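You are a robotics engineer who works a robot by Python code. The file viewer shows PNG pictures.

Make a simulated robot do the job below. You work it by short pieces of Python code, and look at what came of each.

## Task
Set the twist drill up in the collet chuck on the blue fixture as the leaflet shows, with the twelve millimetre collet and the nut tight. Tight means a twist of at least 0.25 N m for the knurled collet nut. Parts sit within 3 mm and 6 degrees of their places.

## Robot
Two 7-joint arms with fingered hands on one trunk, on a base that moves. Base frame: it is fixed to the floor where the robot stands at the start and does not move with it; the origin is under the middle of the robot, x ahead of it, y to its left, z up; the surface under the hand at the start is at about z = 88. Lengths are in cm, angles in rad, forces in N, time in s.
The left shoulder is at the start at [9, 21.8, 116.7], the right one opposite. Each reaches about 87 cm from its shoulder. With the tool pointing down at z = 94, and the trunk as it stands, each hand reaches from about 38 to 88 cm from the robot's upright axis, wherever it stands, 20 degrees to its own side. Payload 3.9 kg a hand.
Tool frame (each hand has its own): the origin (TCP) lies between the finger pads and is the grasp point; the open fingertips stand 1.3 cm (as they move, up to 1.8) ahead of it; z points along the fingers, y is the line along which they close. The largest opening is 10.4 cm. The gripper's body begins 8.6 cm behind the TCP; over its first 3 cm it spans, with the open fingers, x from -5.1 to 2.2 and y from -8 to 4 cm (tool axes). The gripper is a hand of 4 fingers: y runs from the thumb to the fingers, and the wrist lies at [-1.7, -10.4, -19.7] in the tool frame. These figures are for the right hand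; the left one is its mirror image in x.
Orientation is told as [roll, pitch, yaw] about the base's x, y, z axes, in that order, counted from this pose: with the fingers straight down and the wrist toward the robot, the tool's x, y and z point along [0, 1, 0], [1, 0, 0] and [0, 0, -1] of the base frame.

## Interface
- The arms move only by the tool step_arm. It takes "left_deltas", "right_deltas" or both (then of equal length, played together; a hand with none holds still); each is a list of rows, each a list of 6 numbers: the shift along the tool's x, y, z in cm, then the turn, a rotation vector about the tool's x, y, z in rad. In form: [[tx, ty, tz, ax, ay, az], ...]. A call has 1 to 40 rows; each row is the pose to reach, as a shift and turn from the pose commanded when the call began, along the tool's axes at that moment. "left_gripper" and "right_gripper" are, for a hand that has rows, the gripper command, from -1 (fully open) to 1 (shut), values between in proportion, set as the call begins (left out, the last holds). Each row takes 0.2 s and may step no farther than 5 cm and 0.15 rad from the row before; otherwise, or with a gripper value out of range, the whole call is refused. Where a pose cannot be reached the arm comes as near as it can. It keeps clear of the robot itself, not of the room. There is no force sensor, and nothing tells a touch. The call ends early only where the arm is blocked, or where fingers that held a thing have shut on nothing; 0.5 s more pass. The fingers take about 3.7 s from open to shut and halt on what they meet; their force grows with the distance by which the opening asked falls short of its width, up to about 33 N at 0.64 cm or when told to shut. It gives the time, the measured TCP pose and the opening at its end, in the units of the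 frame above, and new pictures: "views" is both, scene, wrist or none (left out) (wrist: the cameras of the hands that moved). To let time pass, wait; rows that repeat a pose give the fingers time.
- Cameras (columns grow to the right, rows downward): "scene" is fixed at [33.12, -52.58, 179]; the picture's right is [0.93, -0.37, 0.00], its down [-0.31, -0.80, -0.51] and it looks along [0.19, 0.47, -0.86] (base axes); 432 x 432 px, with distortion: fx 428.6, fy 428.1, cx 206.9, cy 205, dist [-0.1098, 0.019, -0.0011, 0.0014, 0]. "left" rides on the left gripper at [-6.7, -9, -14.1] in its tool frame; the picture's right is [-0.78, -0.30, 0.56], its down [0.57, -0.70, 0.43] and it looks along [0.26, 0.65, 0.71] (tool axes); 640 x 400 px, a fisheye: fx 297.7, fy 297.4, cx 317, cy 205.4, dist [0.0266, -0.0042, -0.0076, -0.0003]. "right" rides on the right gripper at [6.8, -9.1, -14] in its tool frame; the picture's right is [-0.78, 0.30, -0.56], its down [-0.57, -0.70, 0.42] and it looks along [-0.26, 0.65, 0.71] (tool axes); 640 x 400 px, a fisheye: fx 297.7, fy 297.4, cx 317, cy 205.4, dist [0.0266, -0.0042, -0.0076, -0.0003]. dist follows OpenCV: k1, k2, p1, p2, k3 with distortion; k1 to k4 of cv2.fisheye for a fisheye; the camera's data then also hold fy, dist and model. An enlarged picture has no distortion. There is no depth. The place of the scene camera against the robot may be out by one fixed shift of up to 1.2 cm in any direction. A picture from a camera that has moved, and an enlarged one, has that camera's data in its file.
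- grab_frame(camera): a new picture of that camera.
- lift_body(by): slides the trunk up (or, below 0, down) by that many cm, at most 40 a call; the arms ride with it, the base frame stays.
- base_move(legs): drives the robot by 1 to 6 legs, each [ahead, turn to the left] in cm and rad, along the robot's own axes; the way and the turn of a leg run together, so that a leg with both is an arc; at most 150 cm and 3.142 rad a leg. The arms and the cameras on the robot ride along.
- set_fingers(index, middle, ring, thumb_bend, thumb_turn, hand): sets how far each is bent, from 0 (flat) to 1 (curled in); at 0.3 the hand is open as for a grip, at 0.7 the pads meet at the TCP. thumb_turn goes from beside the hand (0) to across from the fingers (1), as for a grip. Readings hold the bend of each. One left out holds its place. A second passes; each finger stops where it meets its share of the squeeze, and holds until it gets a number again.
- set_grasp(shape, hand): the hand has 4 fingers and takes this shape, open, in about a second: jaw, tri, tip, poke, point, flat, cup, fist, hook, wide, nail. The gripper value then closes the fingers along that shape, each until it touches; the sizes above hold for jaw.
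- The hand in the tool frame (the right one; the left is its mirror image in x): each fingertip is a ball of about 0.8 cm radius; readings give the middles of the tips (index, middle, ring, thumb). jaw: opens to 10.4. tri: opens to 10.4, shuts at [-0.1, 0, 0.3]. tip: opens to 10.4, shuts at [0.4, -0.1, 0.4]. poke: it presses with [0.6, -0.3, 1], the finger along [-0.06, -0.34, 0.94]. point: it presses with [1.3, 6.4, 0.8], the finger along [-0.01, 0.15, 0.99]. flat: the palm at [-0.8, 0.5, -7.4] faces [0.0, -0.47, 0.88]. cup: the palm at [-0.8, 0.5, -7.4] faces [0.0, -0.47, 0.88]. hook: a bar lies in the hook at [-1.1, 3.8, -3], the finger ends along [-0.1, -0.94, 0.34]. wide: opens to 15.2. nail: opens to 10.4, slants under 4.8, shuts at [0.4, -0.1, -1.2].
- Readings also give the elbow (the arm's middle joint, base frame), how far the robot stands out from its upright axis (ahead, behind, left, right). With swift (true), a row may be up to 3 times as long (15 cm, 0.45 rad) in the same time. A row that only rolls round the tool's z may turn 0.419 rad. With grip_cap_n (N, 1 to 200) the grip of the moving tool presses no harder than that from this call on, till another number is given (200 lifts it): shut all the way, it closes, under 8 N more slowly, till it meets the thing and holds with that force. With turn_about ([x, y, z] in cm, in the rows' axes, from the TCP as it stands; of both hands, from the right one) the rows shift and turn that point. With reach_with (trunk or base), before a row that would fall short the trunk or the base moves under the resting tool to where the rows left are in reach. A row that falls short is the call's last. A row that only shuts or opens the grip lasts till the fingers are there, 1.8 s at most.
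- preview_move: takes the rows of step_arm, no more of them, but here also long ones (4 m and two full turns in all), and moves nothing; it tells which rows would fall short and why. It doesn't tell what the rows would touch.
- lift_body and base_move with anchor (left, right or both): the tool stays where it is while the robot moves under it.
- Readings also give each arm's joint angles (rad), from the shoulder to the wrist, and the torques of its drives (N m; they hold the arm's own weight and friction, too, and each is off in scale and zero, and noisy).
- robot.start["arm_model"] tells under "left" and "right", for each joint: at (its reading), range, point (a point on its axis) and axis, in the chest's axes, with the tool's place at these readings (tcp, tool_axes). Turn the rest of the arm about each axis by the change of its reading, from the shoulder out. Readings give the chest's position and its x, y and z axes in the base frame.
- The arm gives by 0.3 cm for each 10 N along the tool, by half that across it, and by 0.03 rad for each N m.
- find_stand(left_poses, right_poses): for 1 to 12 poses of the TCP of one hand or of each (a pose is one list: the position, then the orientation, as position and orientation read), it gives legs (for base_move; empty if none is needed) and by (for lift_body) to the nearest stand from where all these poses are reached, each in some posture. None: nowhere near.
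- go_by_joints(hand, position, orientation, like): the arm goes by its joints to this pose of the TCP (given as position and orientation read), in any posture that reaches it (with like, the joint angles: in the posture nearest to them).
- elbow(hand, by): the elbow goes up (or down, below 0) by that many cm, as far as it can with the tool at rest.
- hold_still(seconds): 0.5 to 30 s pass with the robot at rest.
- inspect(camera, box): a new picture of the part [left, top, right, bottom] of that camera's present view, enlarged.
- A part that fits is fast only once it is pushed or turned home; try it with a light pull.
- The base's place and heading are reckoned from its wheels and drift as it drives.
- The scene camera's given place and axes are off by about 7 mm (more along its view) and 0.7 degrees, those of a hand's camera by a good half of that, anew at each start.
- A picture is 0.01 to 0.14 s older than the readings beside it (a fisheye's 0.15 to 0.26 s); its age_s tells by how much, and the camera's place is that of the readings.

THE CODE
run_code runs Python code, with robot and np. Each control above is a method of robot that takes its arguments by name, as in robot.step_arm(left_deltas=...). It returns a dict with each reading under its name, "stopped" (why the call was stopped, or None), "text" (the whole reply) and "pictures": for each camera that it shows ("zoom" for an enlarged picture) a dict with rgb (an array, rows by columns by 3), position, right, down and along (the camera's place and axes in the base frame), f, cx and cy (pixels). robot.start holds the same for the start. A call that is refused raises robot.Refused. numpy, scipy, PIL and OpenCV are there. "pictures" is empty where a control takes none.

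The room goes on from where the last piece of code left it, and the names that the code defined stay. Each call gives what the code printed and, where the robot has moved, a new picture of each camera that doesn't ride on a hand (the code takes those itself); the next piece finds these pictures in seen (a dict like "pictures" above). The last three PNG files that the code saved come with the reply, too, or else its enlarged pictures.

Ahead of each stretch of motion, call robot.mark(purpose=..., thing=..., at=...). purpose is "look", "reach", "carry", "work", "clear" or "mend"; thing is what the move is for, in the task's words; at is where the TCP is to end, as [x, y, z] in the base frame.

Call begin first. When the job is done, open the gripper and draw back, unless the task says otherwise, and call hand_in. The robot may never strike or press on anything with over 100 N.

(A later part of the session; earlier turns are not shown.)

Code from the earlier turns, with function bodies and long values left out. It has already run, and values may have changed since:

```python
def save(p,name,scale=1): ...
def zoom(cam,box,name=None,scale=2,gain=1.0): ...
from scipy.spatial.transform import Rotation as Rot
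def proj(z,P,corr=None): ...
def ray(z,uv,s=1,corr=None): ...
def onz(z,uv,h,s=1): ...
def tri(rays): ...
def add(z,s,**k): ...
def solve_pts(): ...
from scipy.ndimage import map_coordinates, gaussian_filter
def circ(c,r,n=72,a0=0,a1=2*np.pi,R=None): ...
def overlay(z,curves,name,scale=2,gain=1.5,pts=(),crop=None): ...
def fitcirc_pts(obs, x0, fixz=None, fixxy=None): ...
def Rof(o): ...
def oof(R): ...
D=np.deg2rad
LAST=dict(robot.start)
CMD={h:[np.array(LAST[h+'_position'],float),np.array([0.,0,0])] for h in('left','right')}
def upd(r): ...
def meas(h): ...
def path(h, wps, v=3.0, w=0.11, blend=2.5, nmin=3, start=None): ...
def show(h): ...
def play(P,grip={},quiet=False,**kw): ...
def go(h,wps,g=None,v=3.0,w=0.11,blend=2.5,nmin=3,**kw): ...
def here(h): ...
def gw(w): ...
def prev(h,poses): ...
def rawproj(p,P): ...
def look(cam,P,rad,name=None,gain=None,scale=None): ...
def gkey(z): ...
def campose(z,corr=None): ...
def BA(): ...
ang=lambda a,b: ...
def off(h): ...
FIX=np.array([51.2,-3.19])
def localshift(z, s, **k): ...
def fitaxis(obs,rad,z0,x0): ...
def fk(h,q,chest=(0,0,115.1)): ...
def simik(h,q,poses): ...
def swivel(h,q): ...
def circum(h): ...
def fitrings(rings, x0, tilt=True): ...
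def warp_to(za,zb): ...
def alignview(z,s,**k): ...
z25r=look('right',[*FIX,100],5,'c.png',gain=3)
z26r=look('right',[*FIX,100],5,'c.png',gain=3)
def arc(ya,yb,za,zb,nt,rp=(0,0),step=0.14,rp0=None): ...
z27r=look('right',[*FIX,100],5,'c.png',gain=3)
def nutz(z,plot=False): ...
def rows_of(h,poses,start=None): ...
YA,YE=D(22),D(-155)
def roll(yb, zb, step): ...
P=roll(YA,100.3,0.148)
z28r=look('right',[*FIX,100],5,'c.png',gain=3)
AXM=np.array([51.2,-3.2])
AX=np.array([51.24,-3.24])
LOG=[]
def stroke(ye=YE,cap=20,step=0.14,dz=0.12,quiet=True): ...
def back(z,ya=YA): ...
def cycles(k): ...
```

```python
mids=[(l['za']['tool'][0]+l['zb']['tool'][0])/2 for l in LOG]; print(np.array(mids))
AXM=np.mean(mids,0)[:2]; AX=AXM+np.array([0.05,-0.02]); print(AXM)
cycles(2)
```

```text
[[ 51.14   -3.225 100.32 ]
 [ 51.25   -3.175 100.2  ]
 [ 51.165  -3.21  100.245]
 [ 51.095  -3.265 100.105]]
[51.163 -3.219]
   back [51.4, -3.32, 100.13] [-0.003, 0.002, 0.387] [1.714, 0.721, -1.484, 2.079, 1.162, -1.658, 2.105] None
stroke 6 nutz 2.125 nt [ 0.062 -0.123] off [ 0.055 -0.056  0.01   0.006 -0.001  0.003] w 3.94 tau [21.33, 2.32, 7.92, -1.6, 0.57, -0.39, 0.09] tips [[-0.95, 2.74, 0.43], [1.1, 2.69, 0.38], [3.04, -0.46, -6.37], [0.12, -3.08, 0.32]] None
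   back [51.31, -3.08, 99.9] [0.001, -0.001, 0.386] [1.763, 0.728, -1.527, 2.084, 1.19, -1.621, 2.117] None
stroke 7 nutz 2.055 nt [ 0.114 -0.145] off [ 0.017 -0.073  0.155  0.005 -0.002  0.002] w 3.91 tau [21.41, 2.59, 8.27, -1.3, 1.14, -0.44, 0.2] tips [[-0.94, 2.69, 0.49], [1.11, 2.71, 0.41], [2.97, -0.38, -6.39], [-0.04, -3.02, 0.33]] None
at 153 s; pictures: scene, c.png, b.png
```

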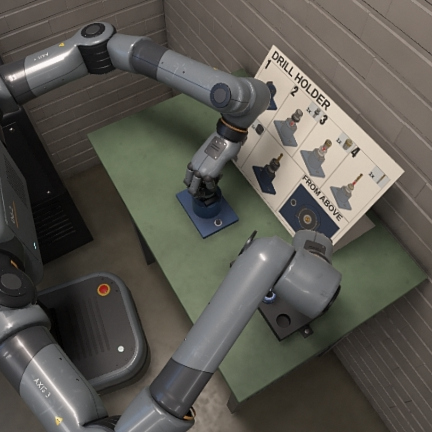

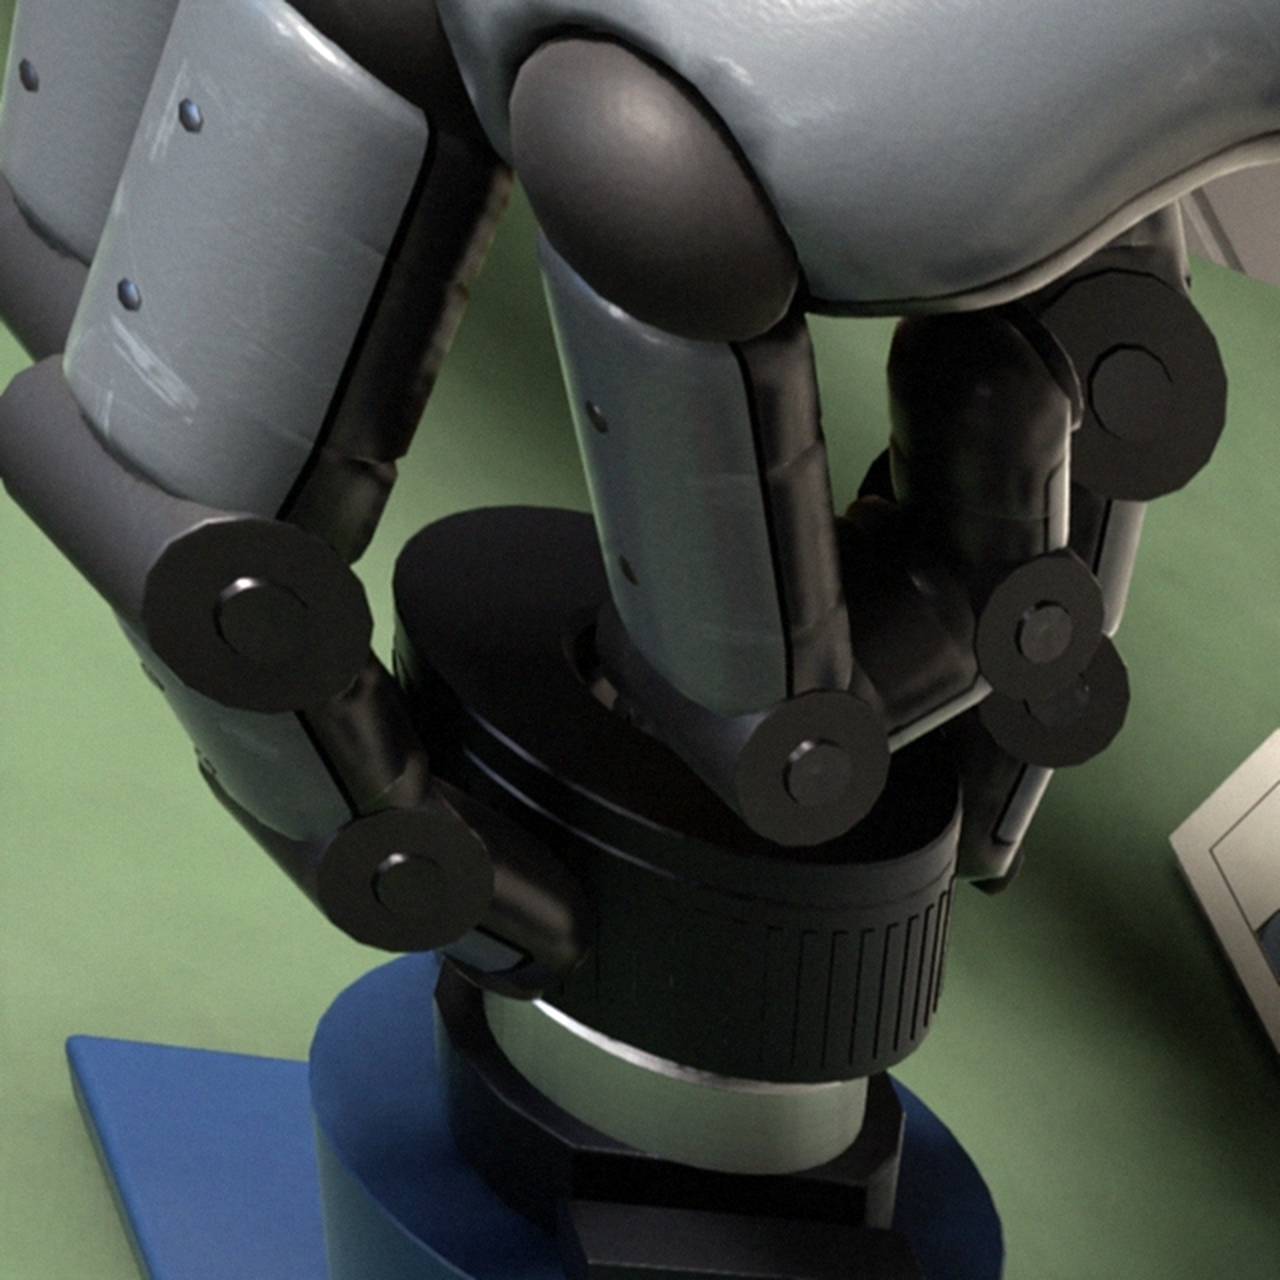

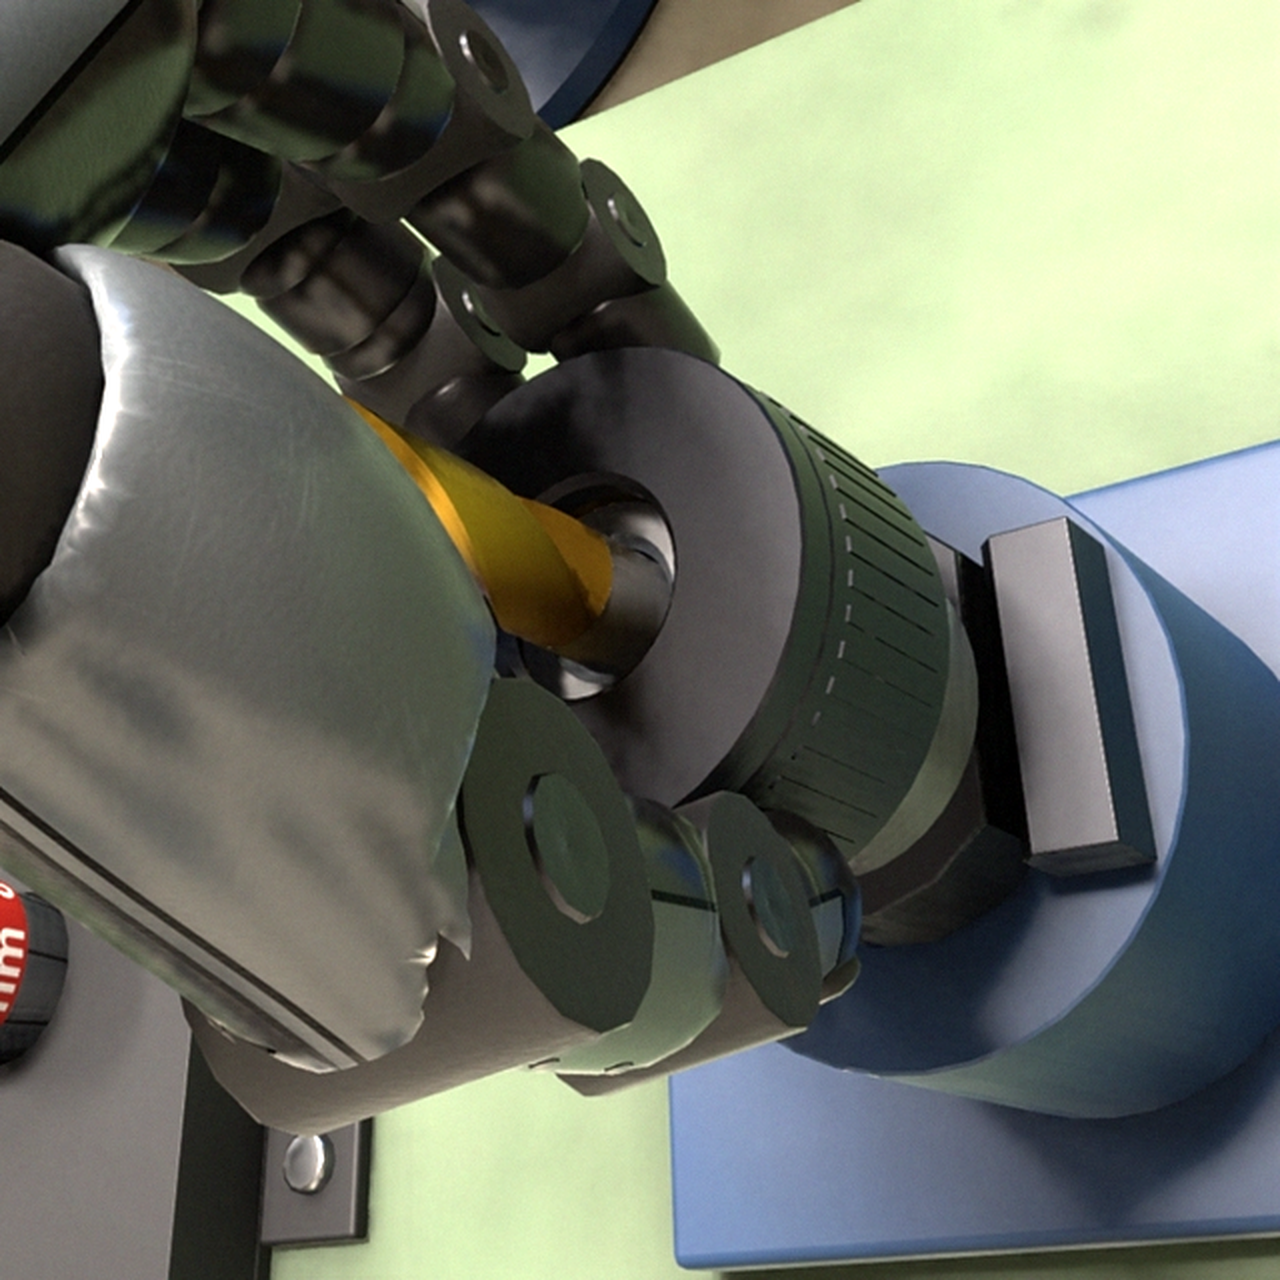

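```python
def wrench(dtau,q):
    p,R,pts,axs=fk('left',q); J=np.r_[np.cross(axs,(p-pts)/100).T,axs.T]
    W=np.diag(1/np.array([.8,.8,.5,.5,.2,.2,.07]))
    return np.linalg.lstsq(W@J.T,W@np.array(dtau),rcond=None)[0]
def part(ye,step=0.12,dz=0.03):
    h0=here('left'); P=arc(h0[5],ye,h0[2],h0[2]-dz,NT,step=step)
    robot.mark(purpose='work',thing='knurled collet nut',at=[float(v) for v in P[-1][:3]])
    r=play({'left':P},quiet=True)
    print('  yaw',round(np.degrees(ye)),'off',off('left'),'w',LAST['left_width'],'tau',LAST['left_joint torques'],'tips',LAST['left_fingertips'],r['stopped'])
    return bool(r['stopped']) or off('left')[5]>0.008
def careful():
    n0=LOG[-1]['n']; r=back(max(99.75,100.3-(2.48-n0)))
    if r['stopped']: return True
    play({'left':[here('left')]},{'left':1},grip_cap_n=20,quiet=True)
    p,R=meas('left'); globals()['NT']=(R.T@np.r_[AXM-p[:2],0])[:2]
    za=look('left',[*FIX,100],5.5,None)
    for ye in (-37,-96,-155):
        hit=part(D(ye))
        if hit: break
    zr=look('right',[*FIX,100],5,'c.png',gain=3); zb=look('left',[*FIX,100],5.5,'b.png',gain=2.5); n=nutz(zr)
    LOG.append(dict(n=n,za=za,zb=zb,zr=zr,last=dict(LAST),cmd=here('left'))); print('stroke',len(LOG)+1,'nutz',n,hit)
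    return hit or n>n0-0.04
for i in range(2):
    if careful(): break
```

```text
back [51.21, -3.44, 99.98] [-0.004, 0.0, 0.389] [1.796, 0.728, -1.555, 2.086, 1.211, -1.593, 2.135] None
  yaw -37 off [ 0.031  0.032  0.015 -0.003 -0.003 -0.001] w 3.95 tau [15.65, 1.8, 8.17, -2.97, -0.44, 0.59, 0.03] tips [[-0.89, 2.74, 0.47], [1.07, 2.76, 0.4], [2.94, -0.51, -6.44], [0.04, -3.01, 0.31]] None
  yaw -96 off [ 0.133 -0.034  0.035 -0.002 -0.003  0.003] w 3.91 tau [18.39, 0.86, 9.33, -1.67, 0.92, 0.15, 0.2] tips [[-0.93, 2.67, 0.41], [1.07, 2.76, 0.4], [2.94, -0.51, -6.44], [0.04, -3.01, 0.31]] None
  yaw -155 off [-0.154 -0.208 -0.035  0.003 -0.004  0.002] w 3.93 tau [20.64, 2.62, 7.06, -1.52, 0.43, -0.36, 0.17] tips [[-0.93, 2.67, 0.41], [1.07, 2.76, 0.4], [2.94, -0.51, -6.44], [0.0, -3.13, 0.31]] None
stroke 8 nutz 1.985 False
   back [51.34, -3.24, 99.87] [-0.003, -0.003, 0.385] [1.848, 0.731, -1.604, 2.087, 1.236, -1.546, 2.145] None
  yaw -37 off [-0.004  0.059  0.025  0.002  0.003  0.003] w 3.9 tau [16.42, 3.55, 7.87, -4.92, -1.16, 0.15, -0.01] tips [[-0.8, 2.65, 0.44], [1.03, 2.71, 0.41], [3.08, -0.39, -6.46], [-0.01, -3.06, 0.27]] None
  yaw -96 off [ 0.021  0.063  0.105  0.    -0.005  0.021] w 3.85 tau [18.66, 2.31, 9.46, -2.2, 0.05, 0.27, -0.37] tips [[-0.88, 2.79, 0.38], [1.03, 2.71, 0.41], [3.08, -0.39, -6.46], [-0.35, -3.02, 0.3]] None
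stroke 9 nutz 1.93 True
at 180 s; pictures: scene, c.png, b.png
```

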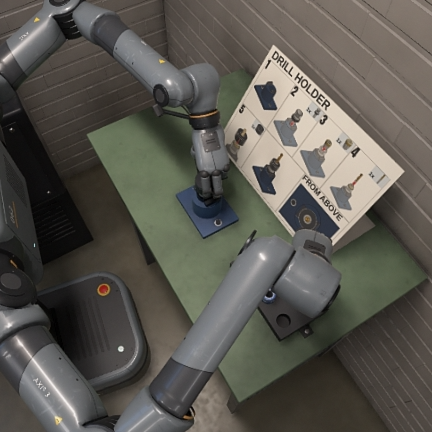

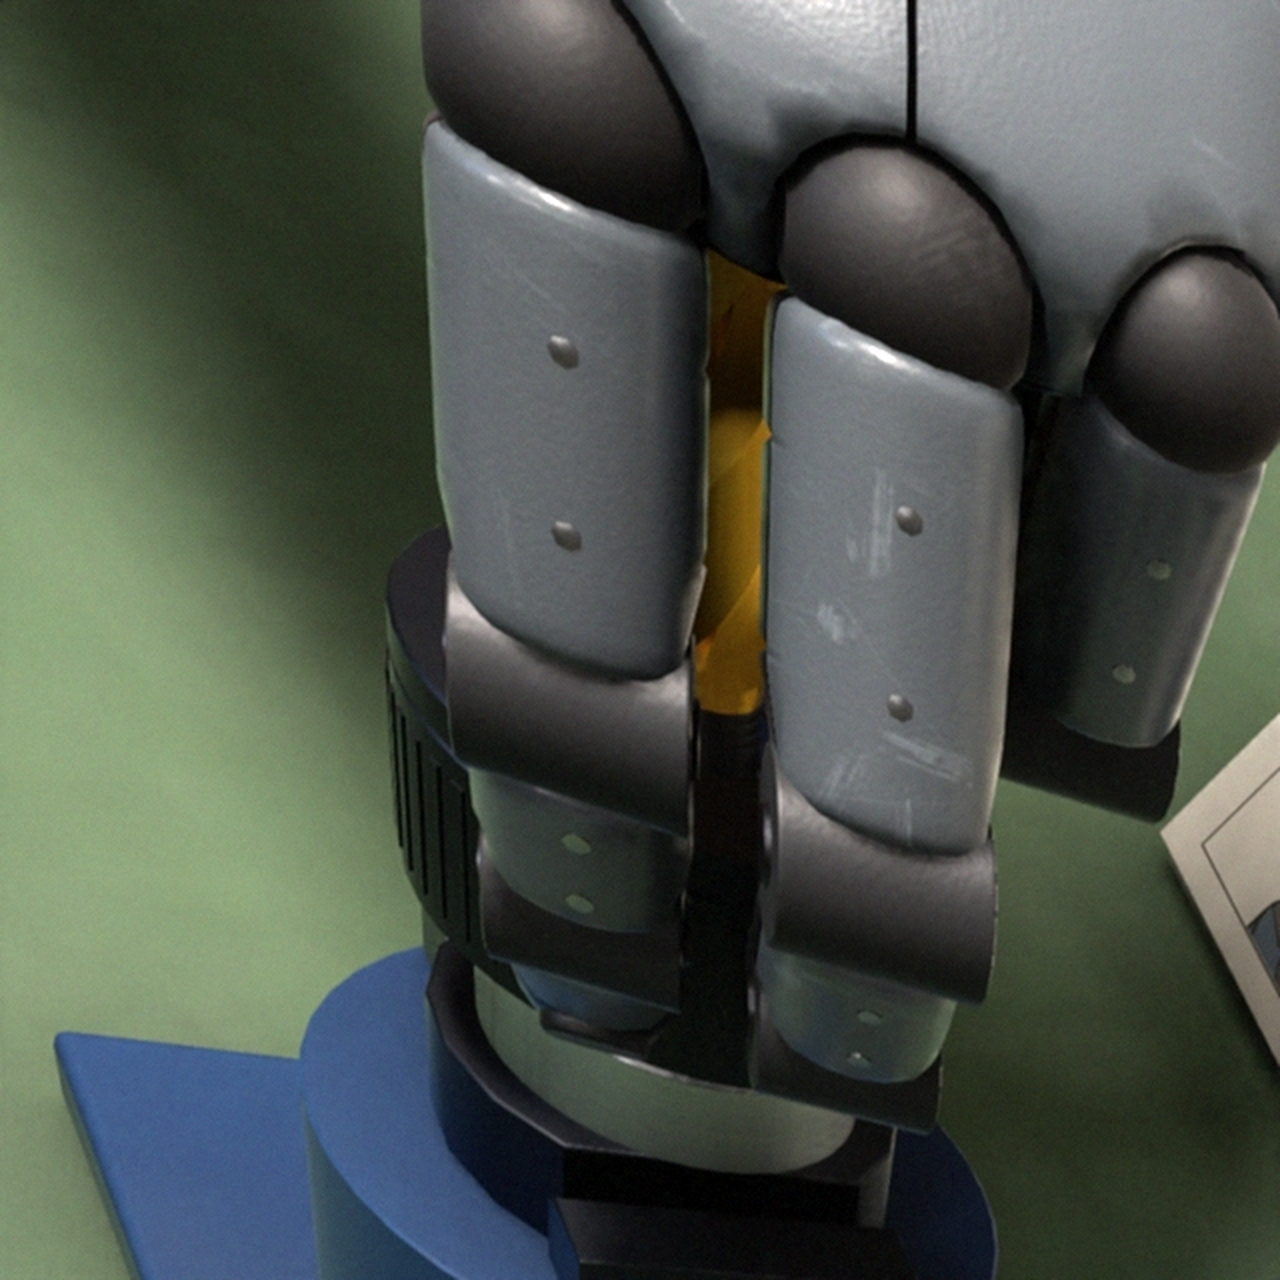

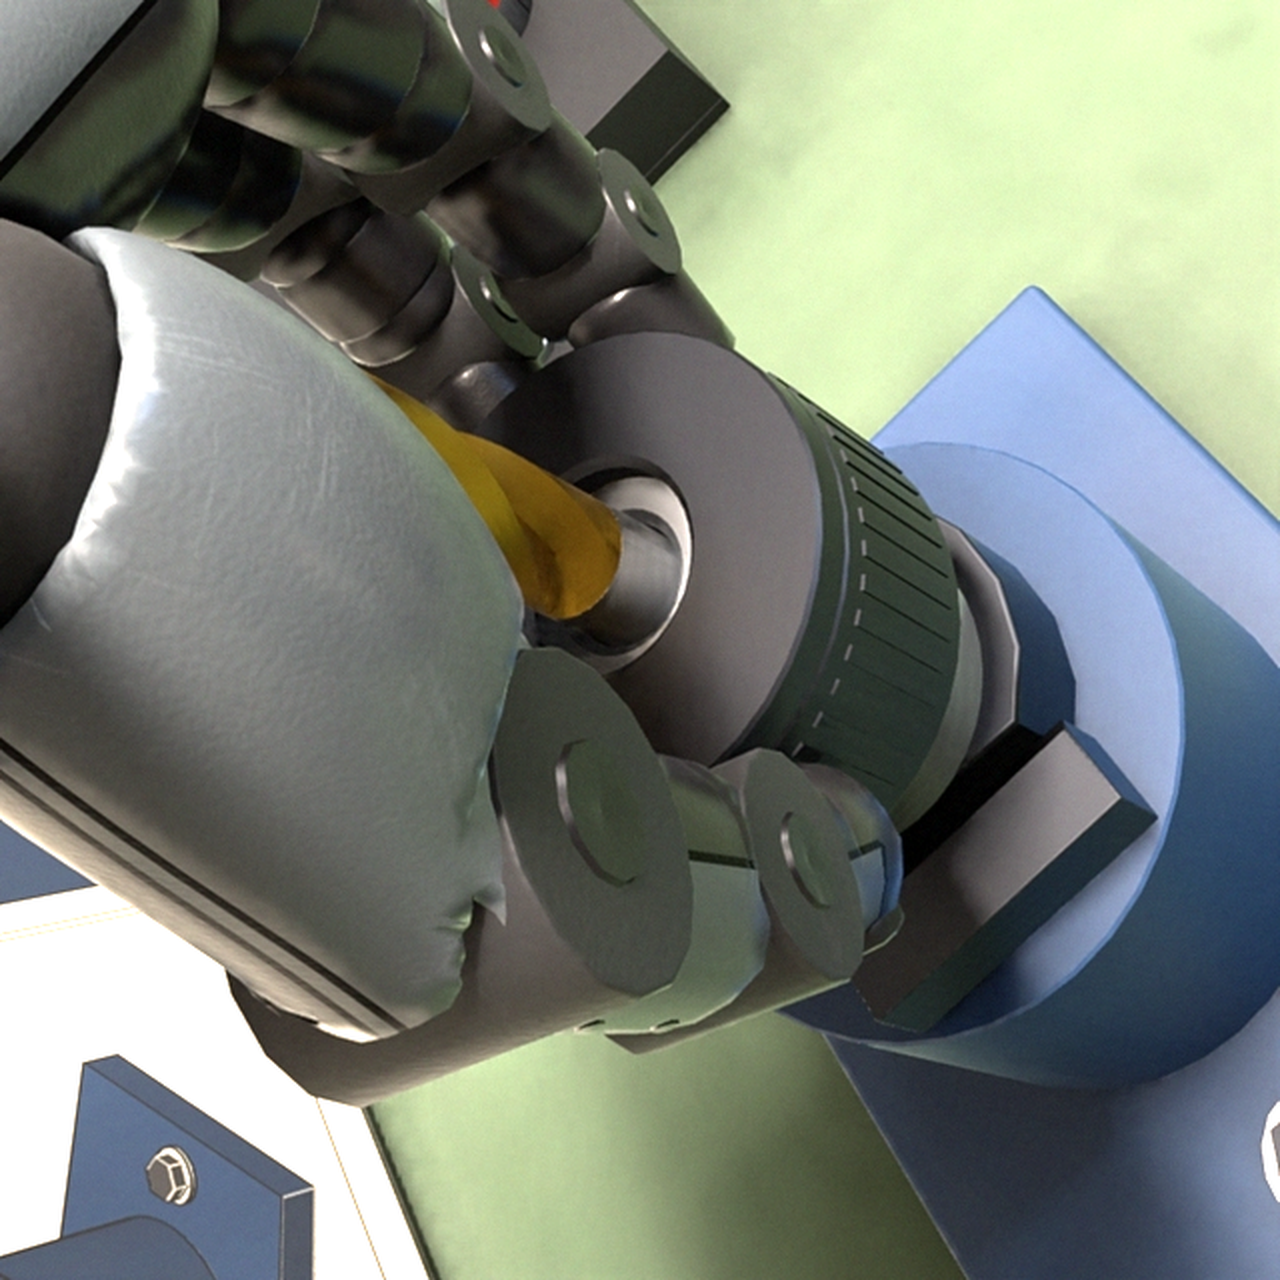

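```python
free=[18.39,0.86,9.33,-1.67,0.92,0.15,0.2]
print('wrench',wrench(np.array(LAST['left_joint torques'])-free,LAST['left_joint angles']))
print('by lag',(off('left')[5]-0.003)/0.03)
z30l=look('left',[*FIX,100.3],2.8,'b.png',gain=2.5)
P=path('left',[[*AX,110.5,0,0,D(-96)],[52,16,114,0,0,D(-40)]],v=3.0,blend=2.0); print(P[:6]); print(prev('left',P).split('\n')[0])
```

```text
wrench [-0.129  3.092 -0.229 -0.463 -0.882  0.021]
by lag 0.5838693971518817
[[ 51.134  -3.364 100.433   0.      0.     -1.676]
 [ 51.147  -3.343 102.105   0.      0.     -1.676]
 [ 51.168  -3.31  104.761   0.      0.     -1.676]
 [ 51.191  -3.273 107.712   0.      0.     -1.676]
 [ 51.24   -2.532 110.445   0.      0.     -1.639]
 [ 51.329  -0.4   111.017   0.      0.     -1.531]]
every row is in reach
at 180 s; pictures: scene, b.png
```

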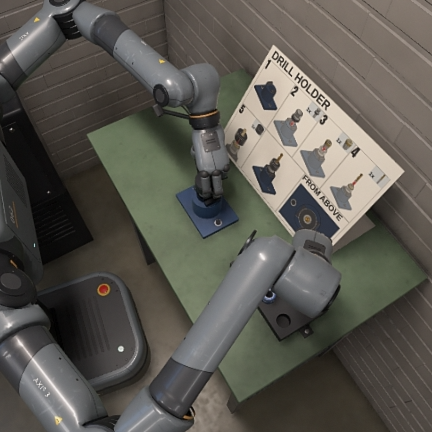

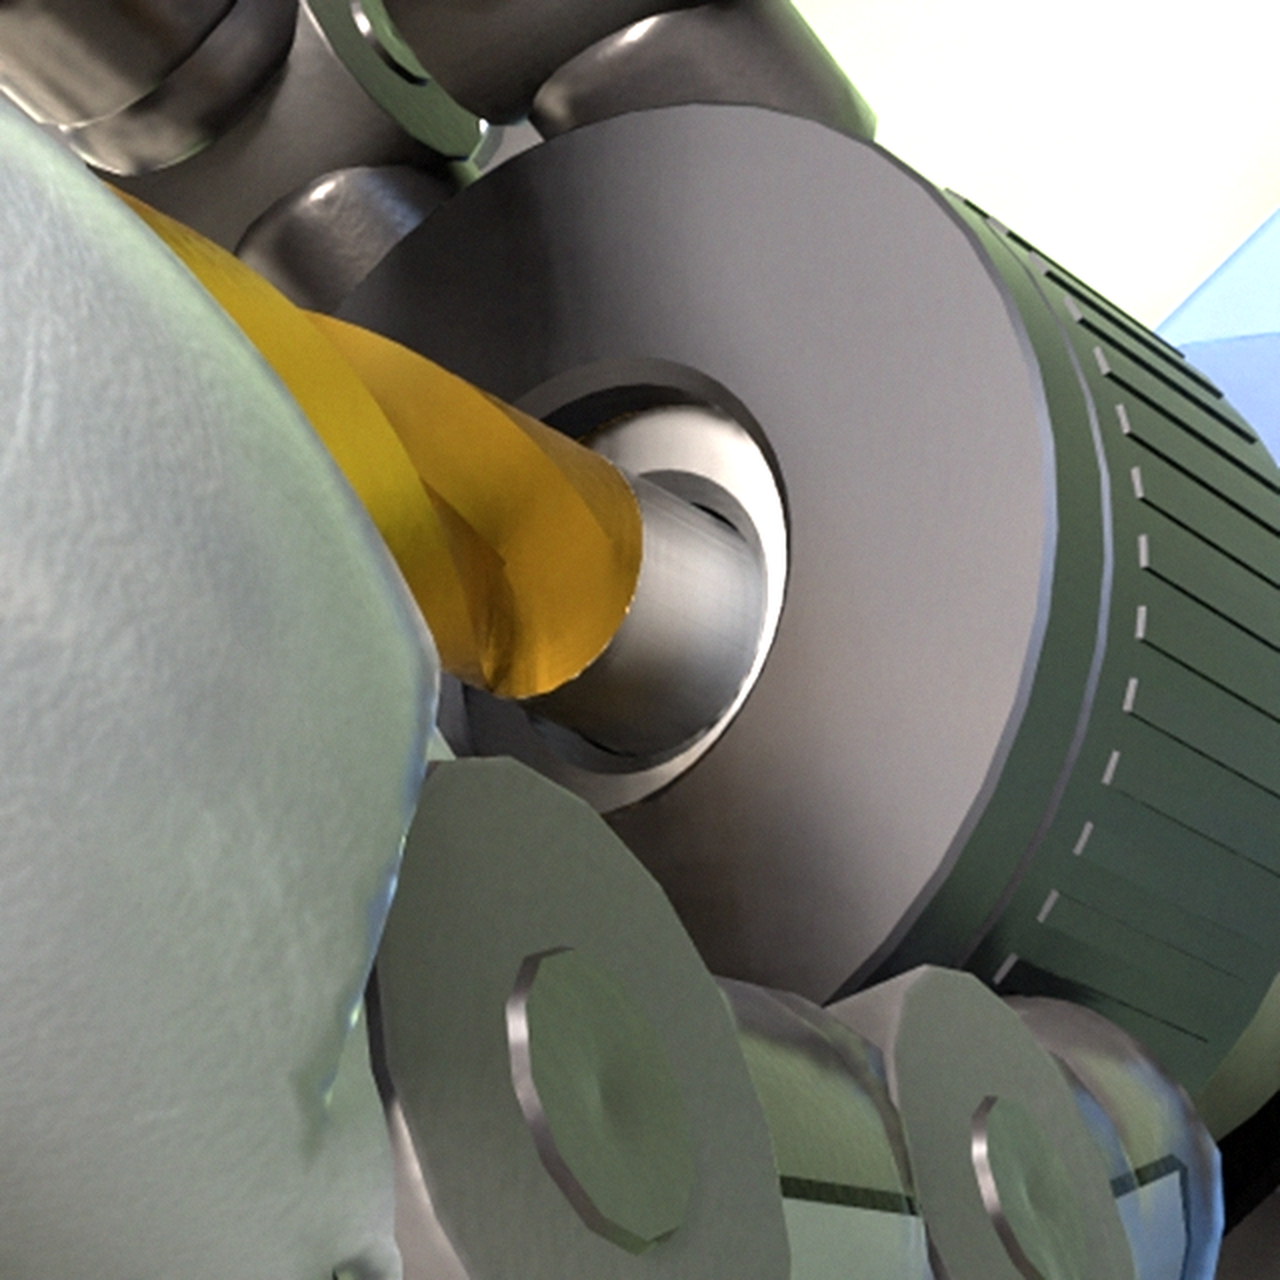

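```python
p,R,pts,axs=fk('left',LAST['left_joint angles']); print('axis z',axs[:,2]); print(np.cross(axs,(p-pts)/100))
tau0=np.array(LAST['left_joint torques'])
h0=here('left'); P=arc(h0[5],D(-106),h0[2],h0[2],NT,step=0.05)
robot.mark(purpose='work',thing='knurled collet nut',at=[float(v) for v in P[-1][:3]])
r=play({'left':P},{'left':1},grip_cap_n=28); print(off('left'))
z31l=look('left',[*FIX,100.3],2.8,'b.png',gain=2.5)
z31w=look('left',[*FIX,100],5.5,'c.png',gain=2.5)
```

```text
axis z [-0.295  0.955 -0.183 -0.983  0.044  0.314  0.795]
[[ 0.09  -0.13   0.422]
 [ 0.29   0.401  0.126]
 [ 0.053 -0.213  0.442]
 [-0.409 -0.136 -0.078]
 [-0.198 -0.073  0.001]
 [ 0.099 -0.182  0.083]
 [-0.036 -0.01   0.01 ]]
left pos [51.3, -3.28, 99.78] ori [0.002, -0.002, -1.819] cmd [51.107 -3.356 99.745] [ 0.    0.   -1.85] w 3.74 t 181.3
  tips [[-0.88, 2.79, 0.38], [1.14, 2.64, 0.33], [3.08, -0.39, -6.46], [-0.18, -3.02, 0.26]] bend [0.55, 0.56, 1.0, 0.6, 0.99]
  q [1.557, 0.897, -1.283, 1.761, 2.149, -1.061, -0.747] tau [18.39, 0.88, 8.71, -1.31, 0.63, -0.57, -0.55] elbow [34.57, 34.69, 121.54] chest [0.1, -0.06, 115.08]
[ 0.193  0.076  0.035  0.002 -0.002  0.031]
at 181 s; pictures: scene, b.png, c.png
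```

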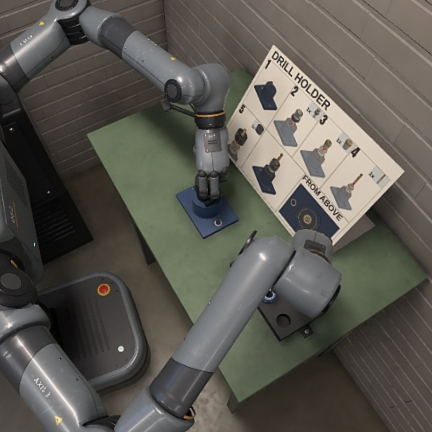

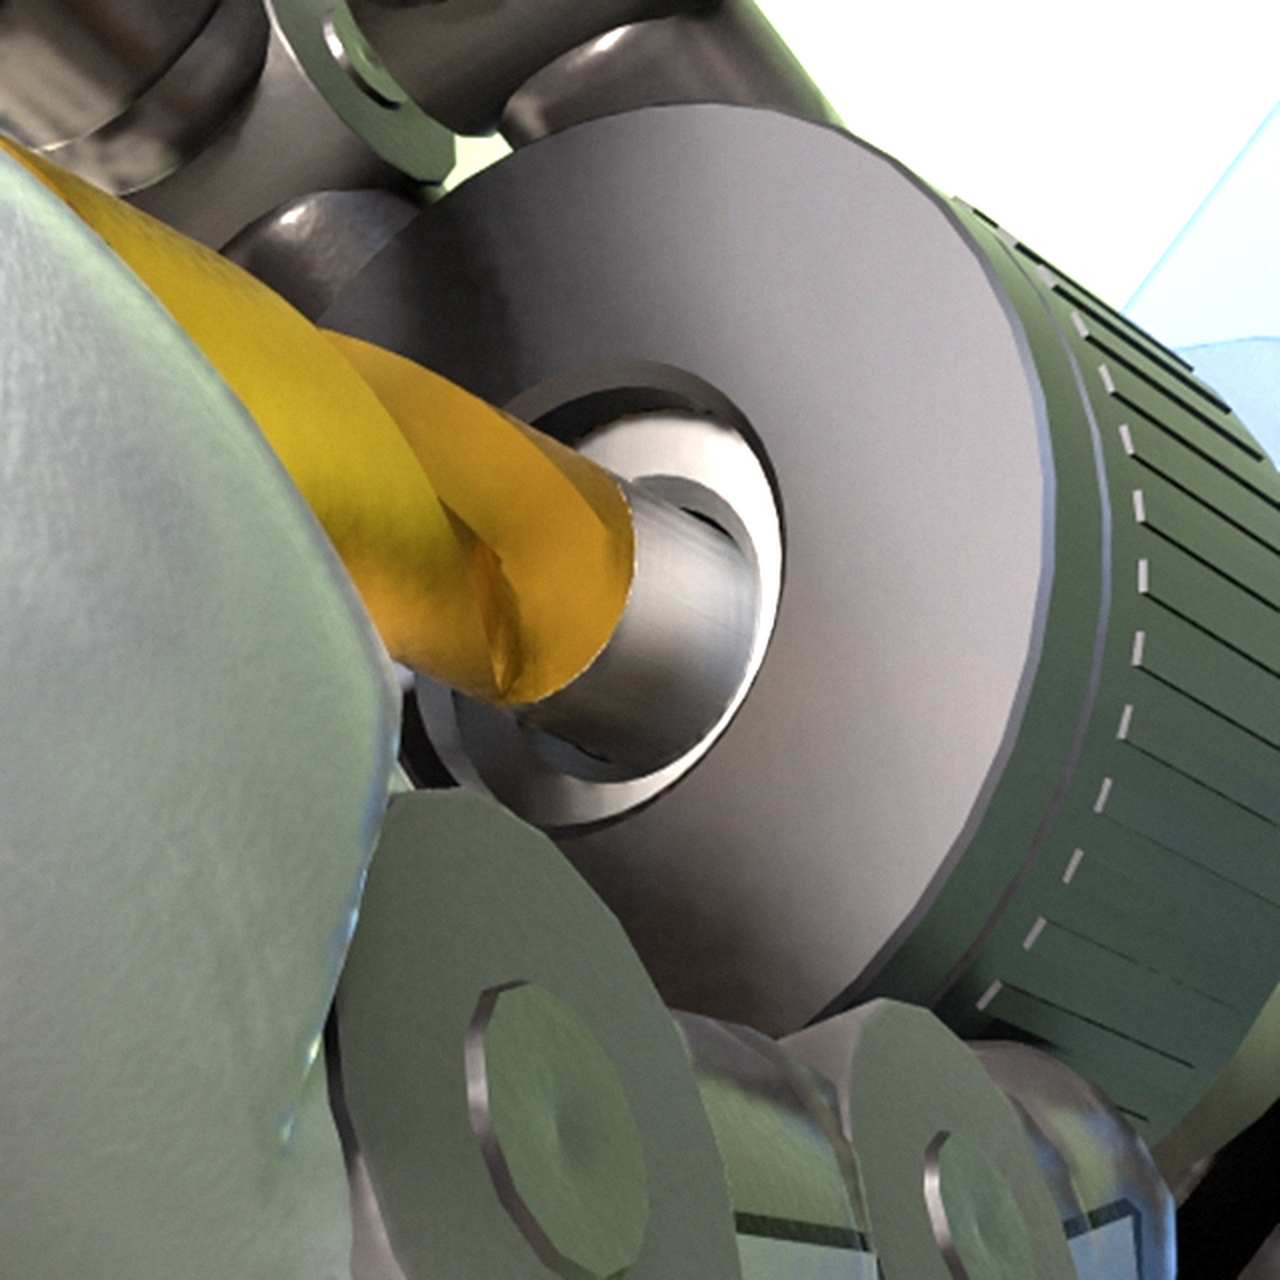

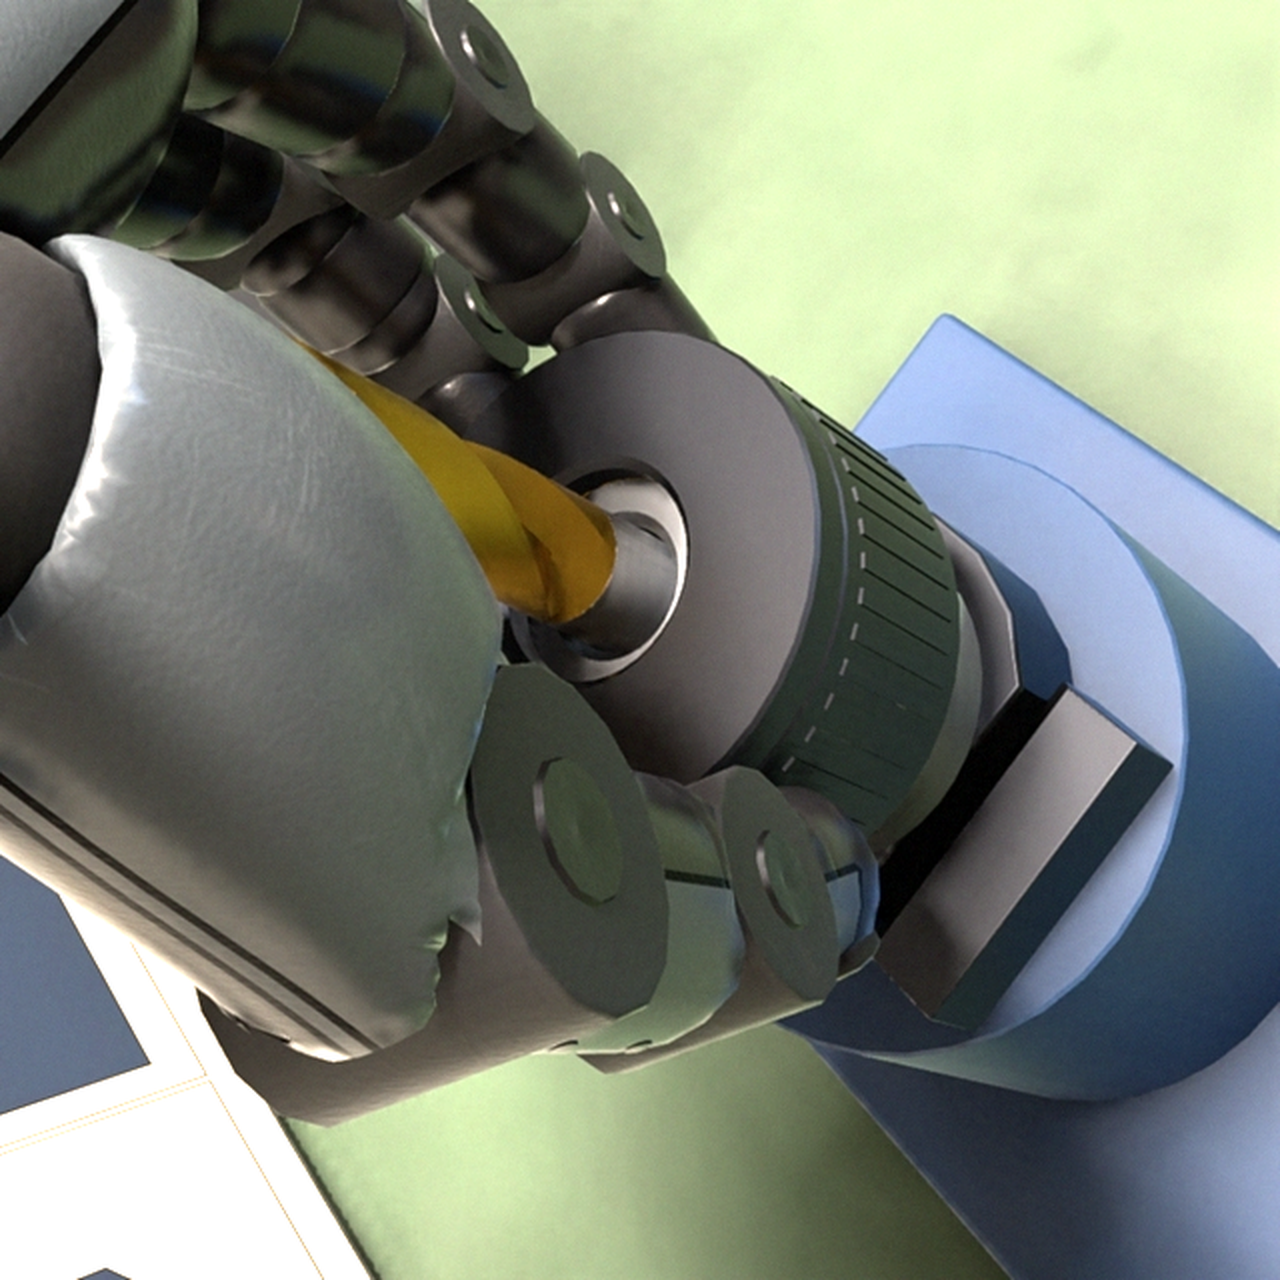

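```python
robot.mark(purpose='clear',thing='knurled collet nut',at=[54.0,13.0,114.0])
play({'left':[here('left')]},{'left':gw(6.6)})
P=path('left',[[*AX,111,0,0,D(-106)],[54,13,114,0,0,D(-45)]],v=2.8,blend=2.0)
r=play({'left':P},{'left':-1})
```

```text
left pos [50.99, -3.29, 99.75] ori [0.001, -0.002, -1.845] cmd [51.107 -3.356 99.745] [ 0.    0.   -1.85] w 6.78 t 182.6
  tips [[-1.17, 4.12, 0.35], [1.13, 4.1, 0.42], [3.02, -0.69, -5.52], [0.07, -4.29, 0.26]] bend [0.45, 0.44, 0.96, 0.44, 0.99]
  q [1.552, 0.89, -1.276, 1.754, 2.159, -1.08, -0.773] tau [19.41, 2.5, 9.1, -3.54, -0.09, 0.56, 0.04] elbow [34.83, 34.61, 121.34] chest [-0.07, 0.06, 115.05]
left pos [54.01, 13.01, 114.13] ori [0.001, -0.002, -0.784] cmd [ 54.  13. 114.] [ 0.     0.    -0.785] w 9.54 t 186.1
  tips [[-1.28, 5.74, 0.33], [1.12, 5.98, 0.42], [2.98, -0.64, -5.35], [-0.02, -5.96, 0.12]] bend [0.31, 0.3, 0.95, 0.36, 0.98]
  q [1.827, 1.492, -1.374, 2.086, 1.906, -1.016, 0.239] tau [15.3, 0.58, 7.97, -5.47, -0.78, 0.72, 0.08] elbow [22.11, 45.0, 128.78] chest [-0.07, 0.08, 115.01]
at 186 s; pictures: scene
```

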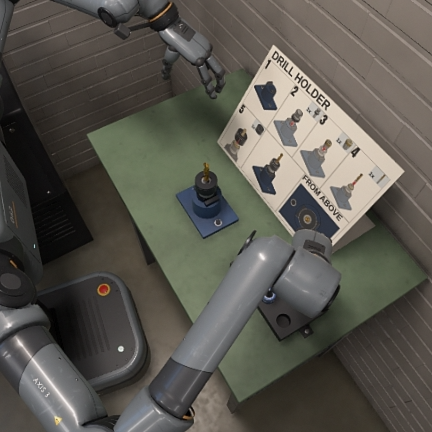

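```python
z32s=look('scene',[*FIX,99],8,'a.png',gain=1.8)
z32r=look('right',[*FIX,100],5.5,'c.png',gain=3); print(nutz(z32r))
z32l=look('left',[*FIX,99],7,'b.png',gain=2)
```

```text
1.96
at 189 s; pictures: a.png, c.png, b.png
```

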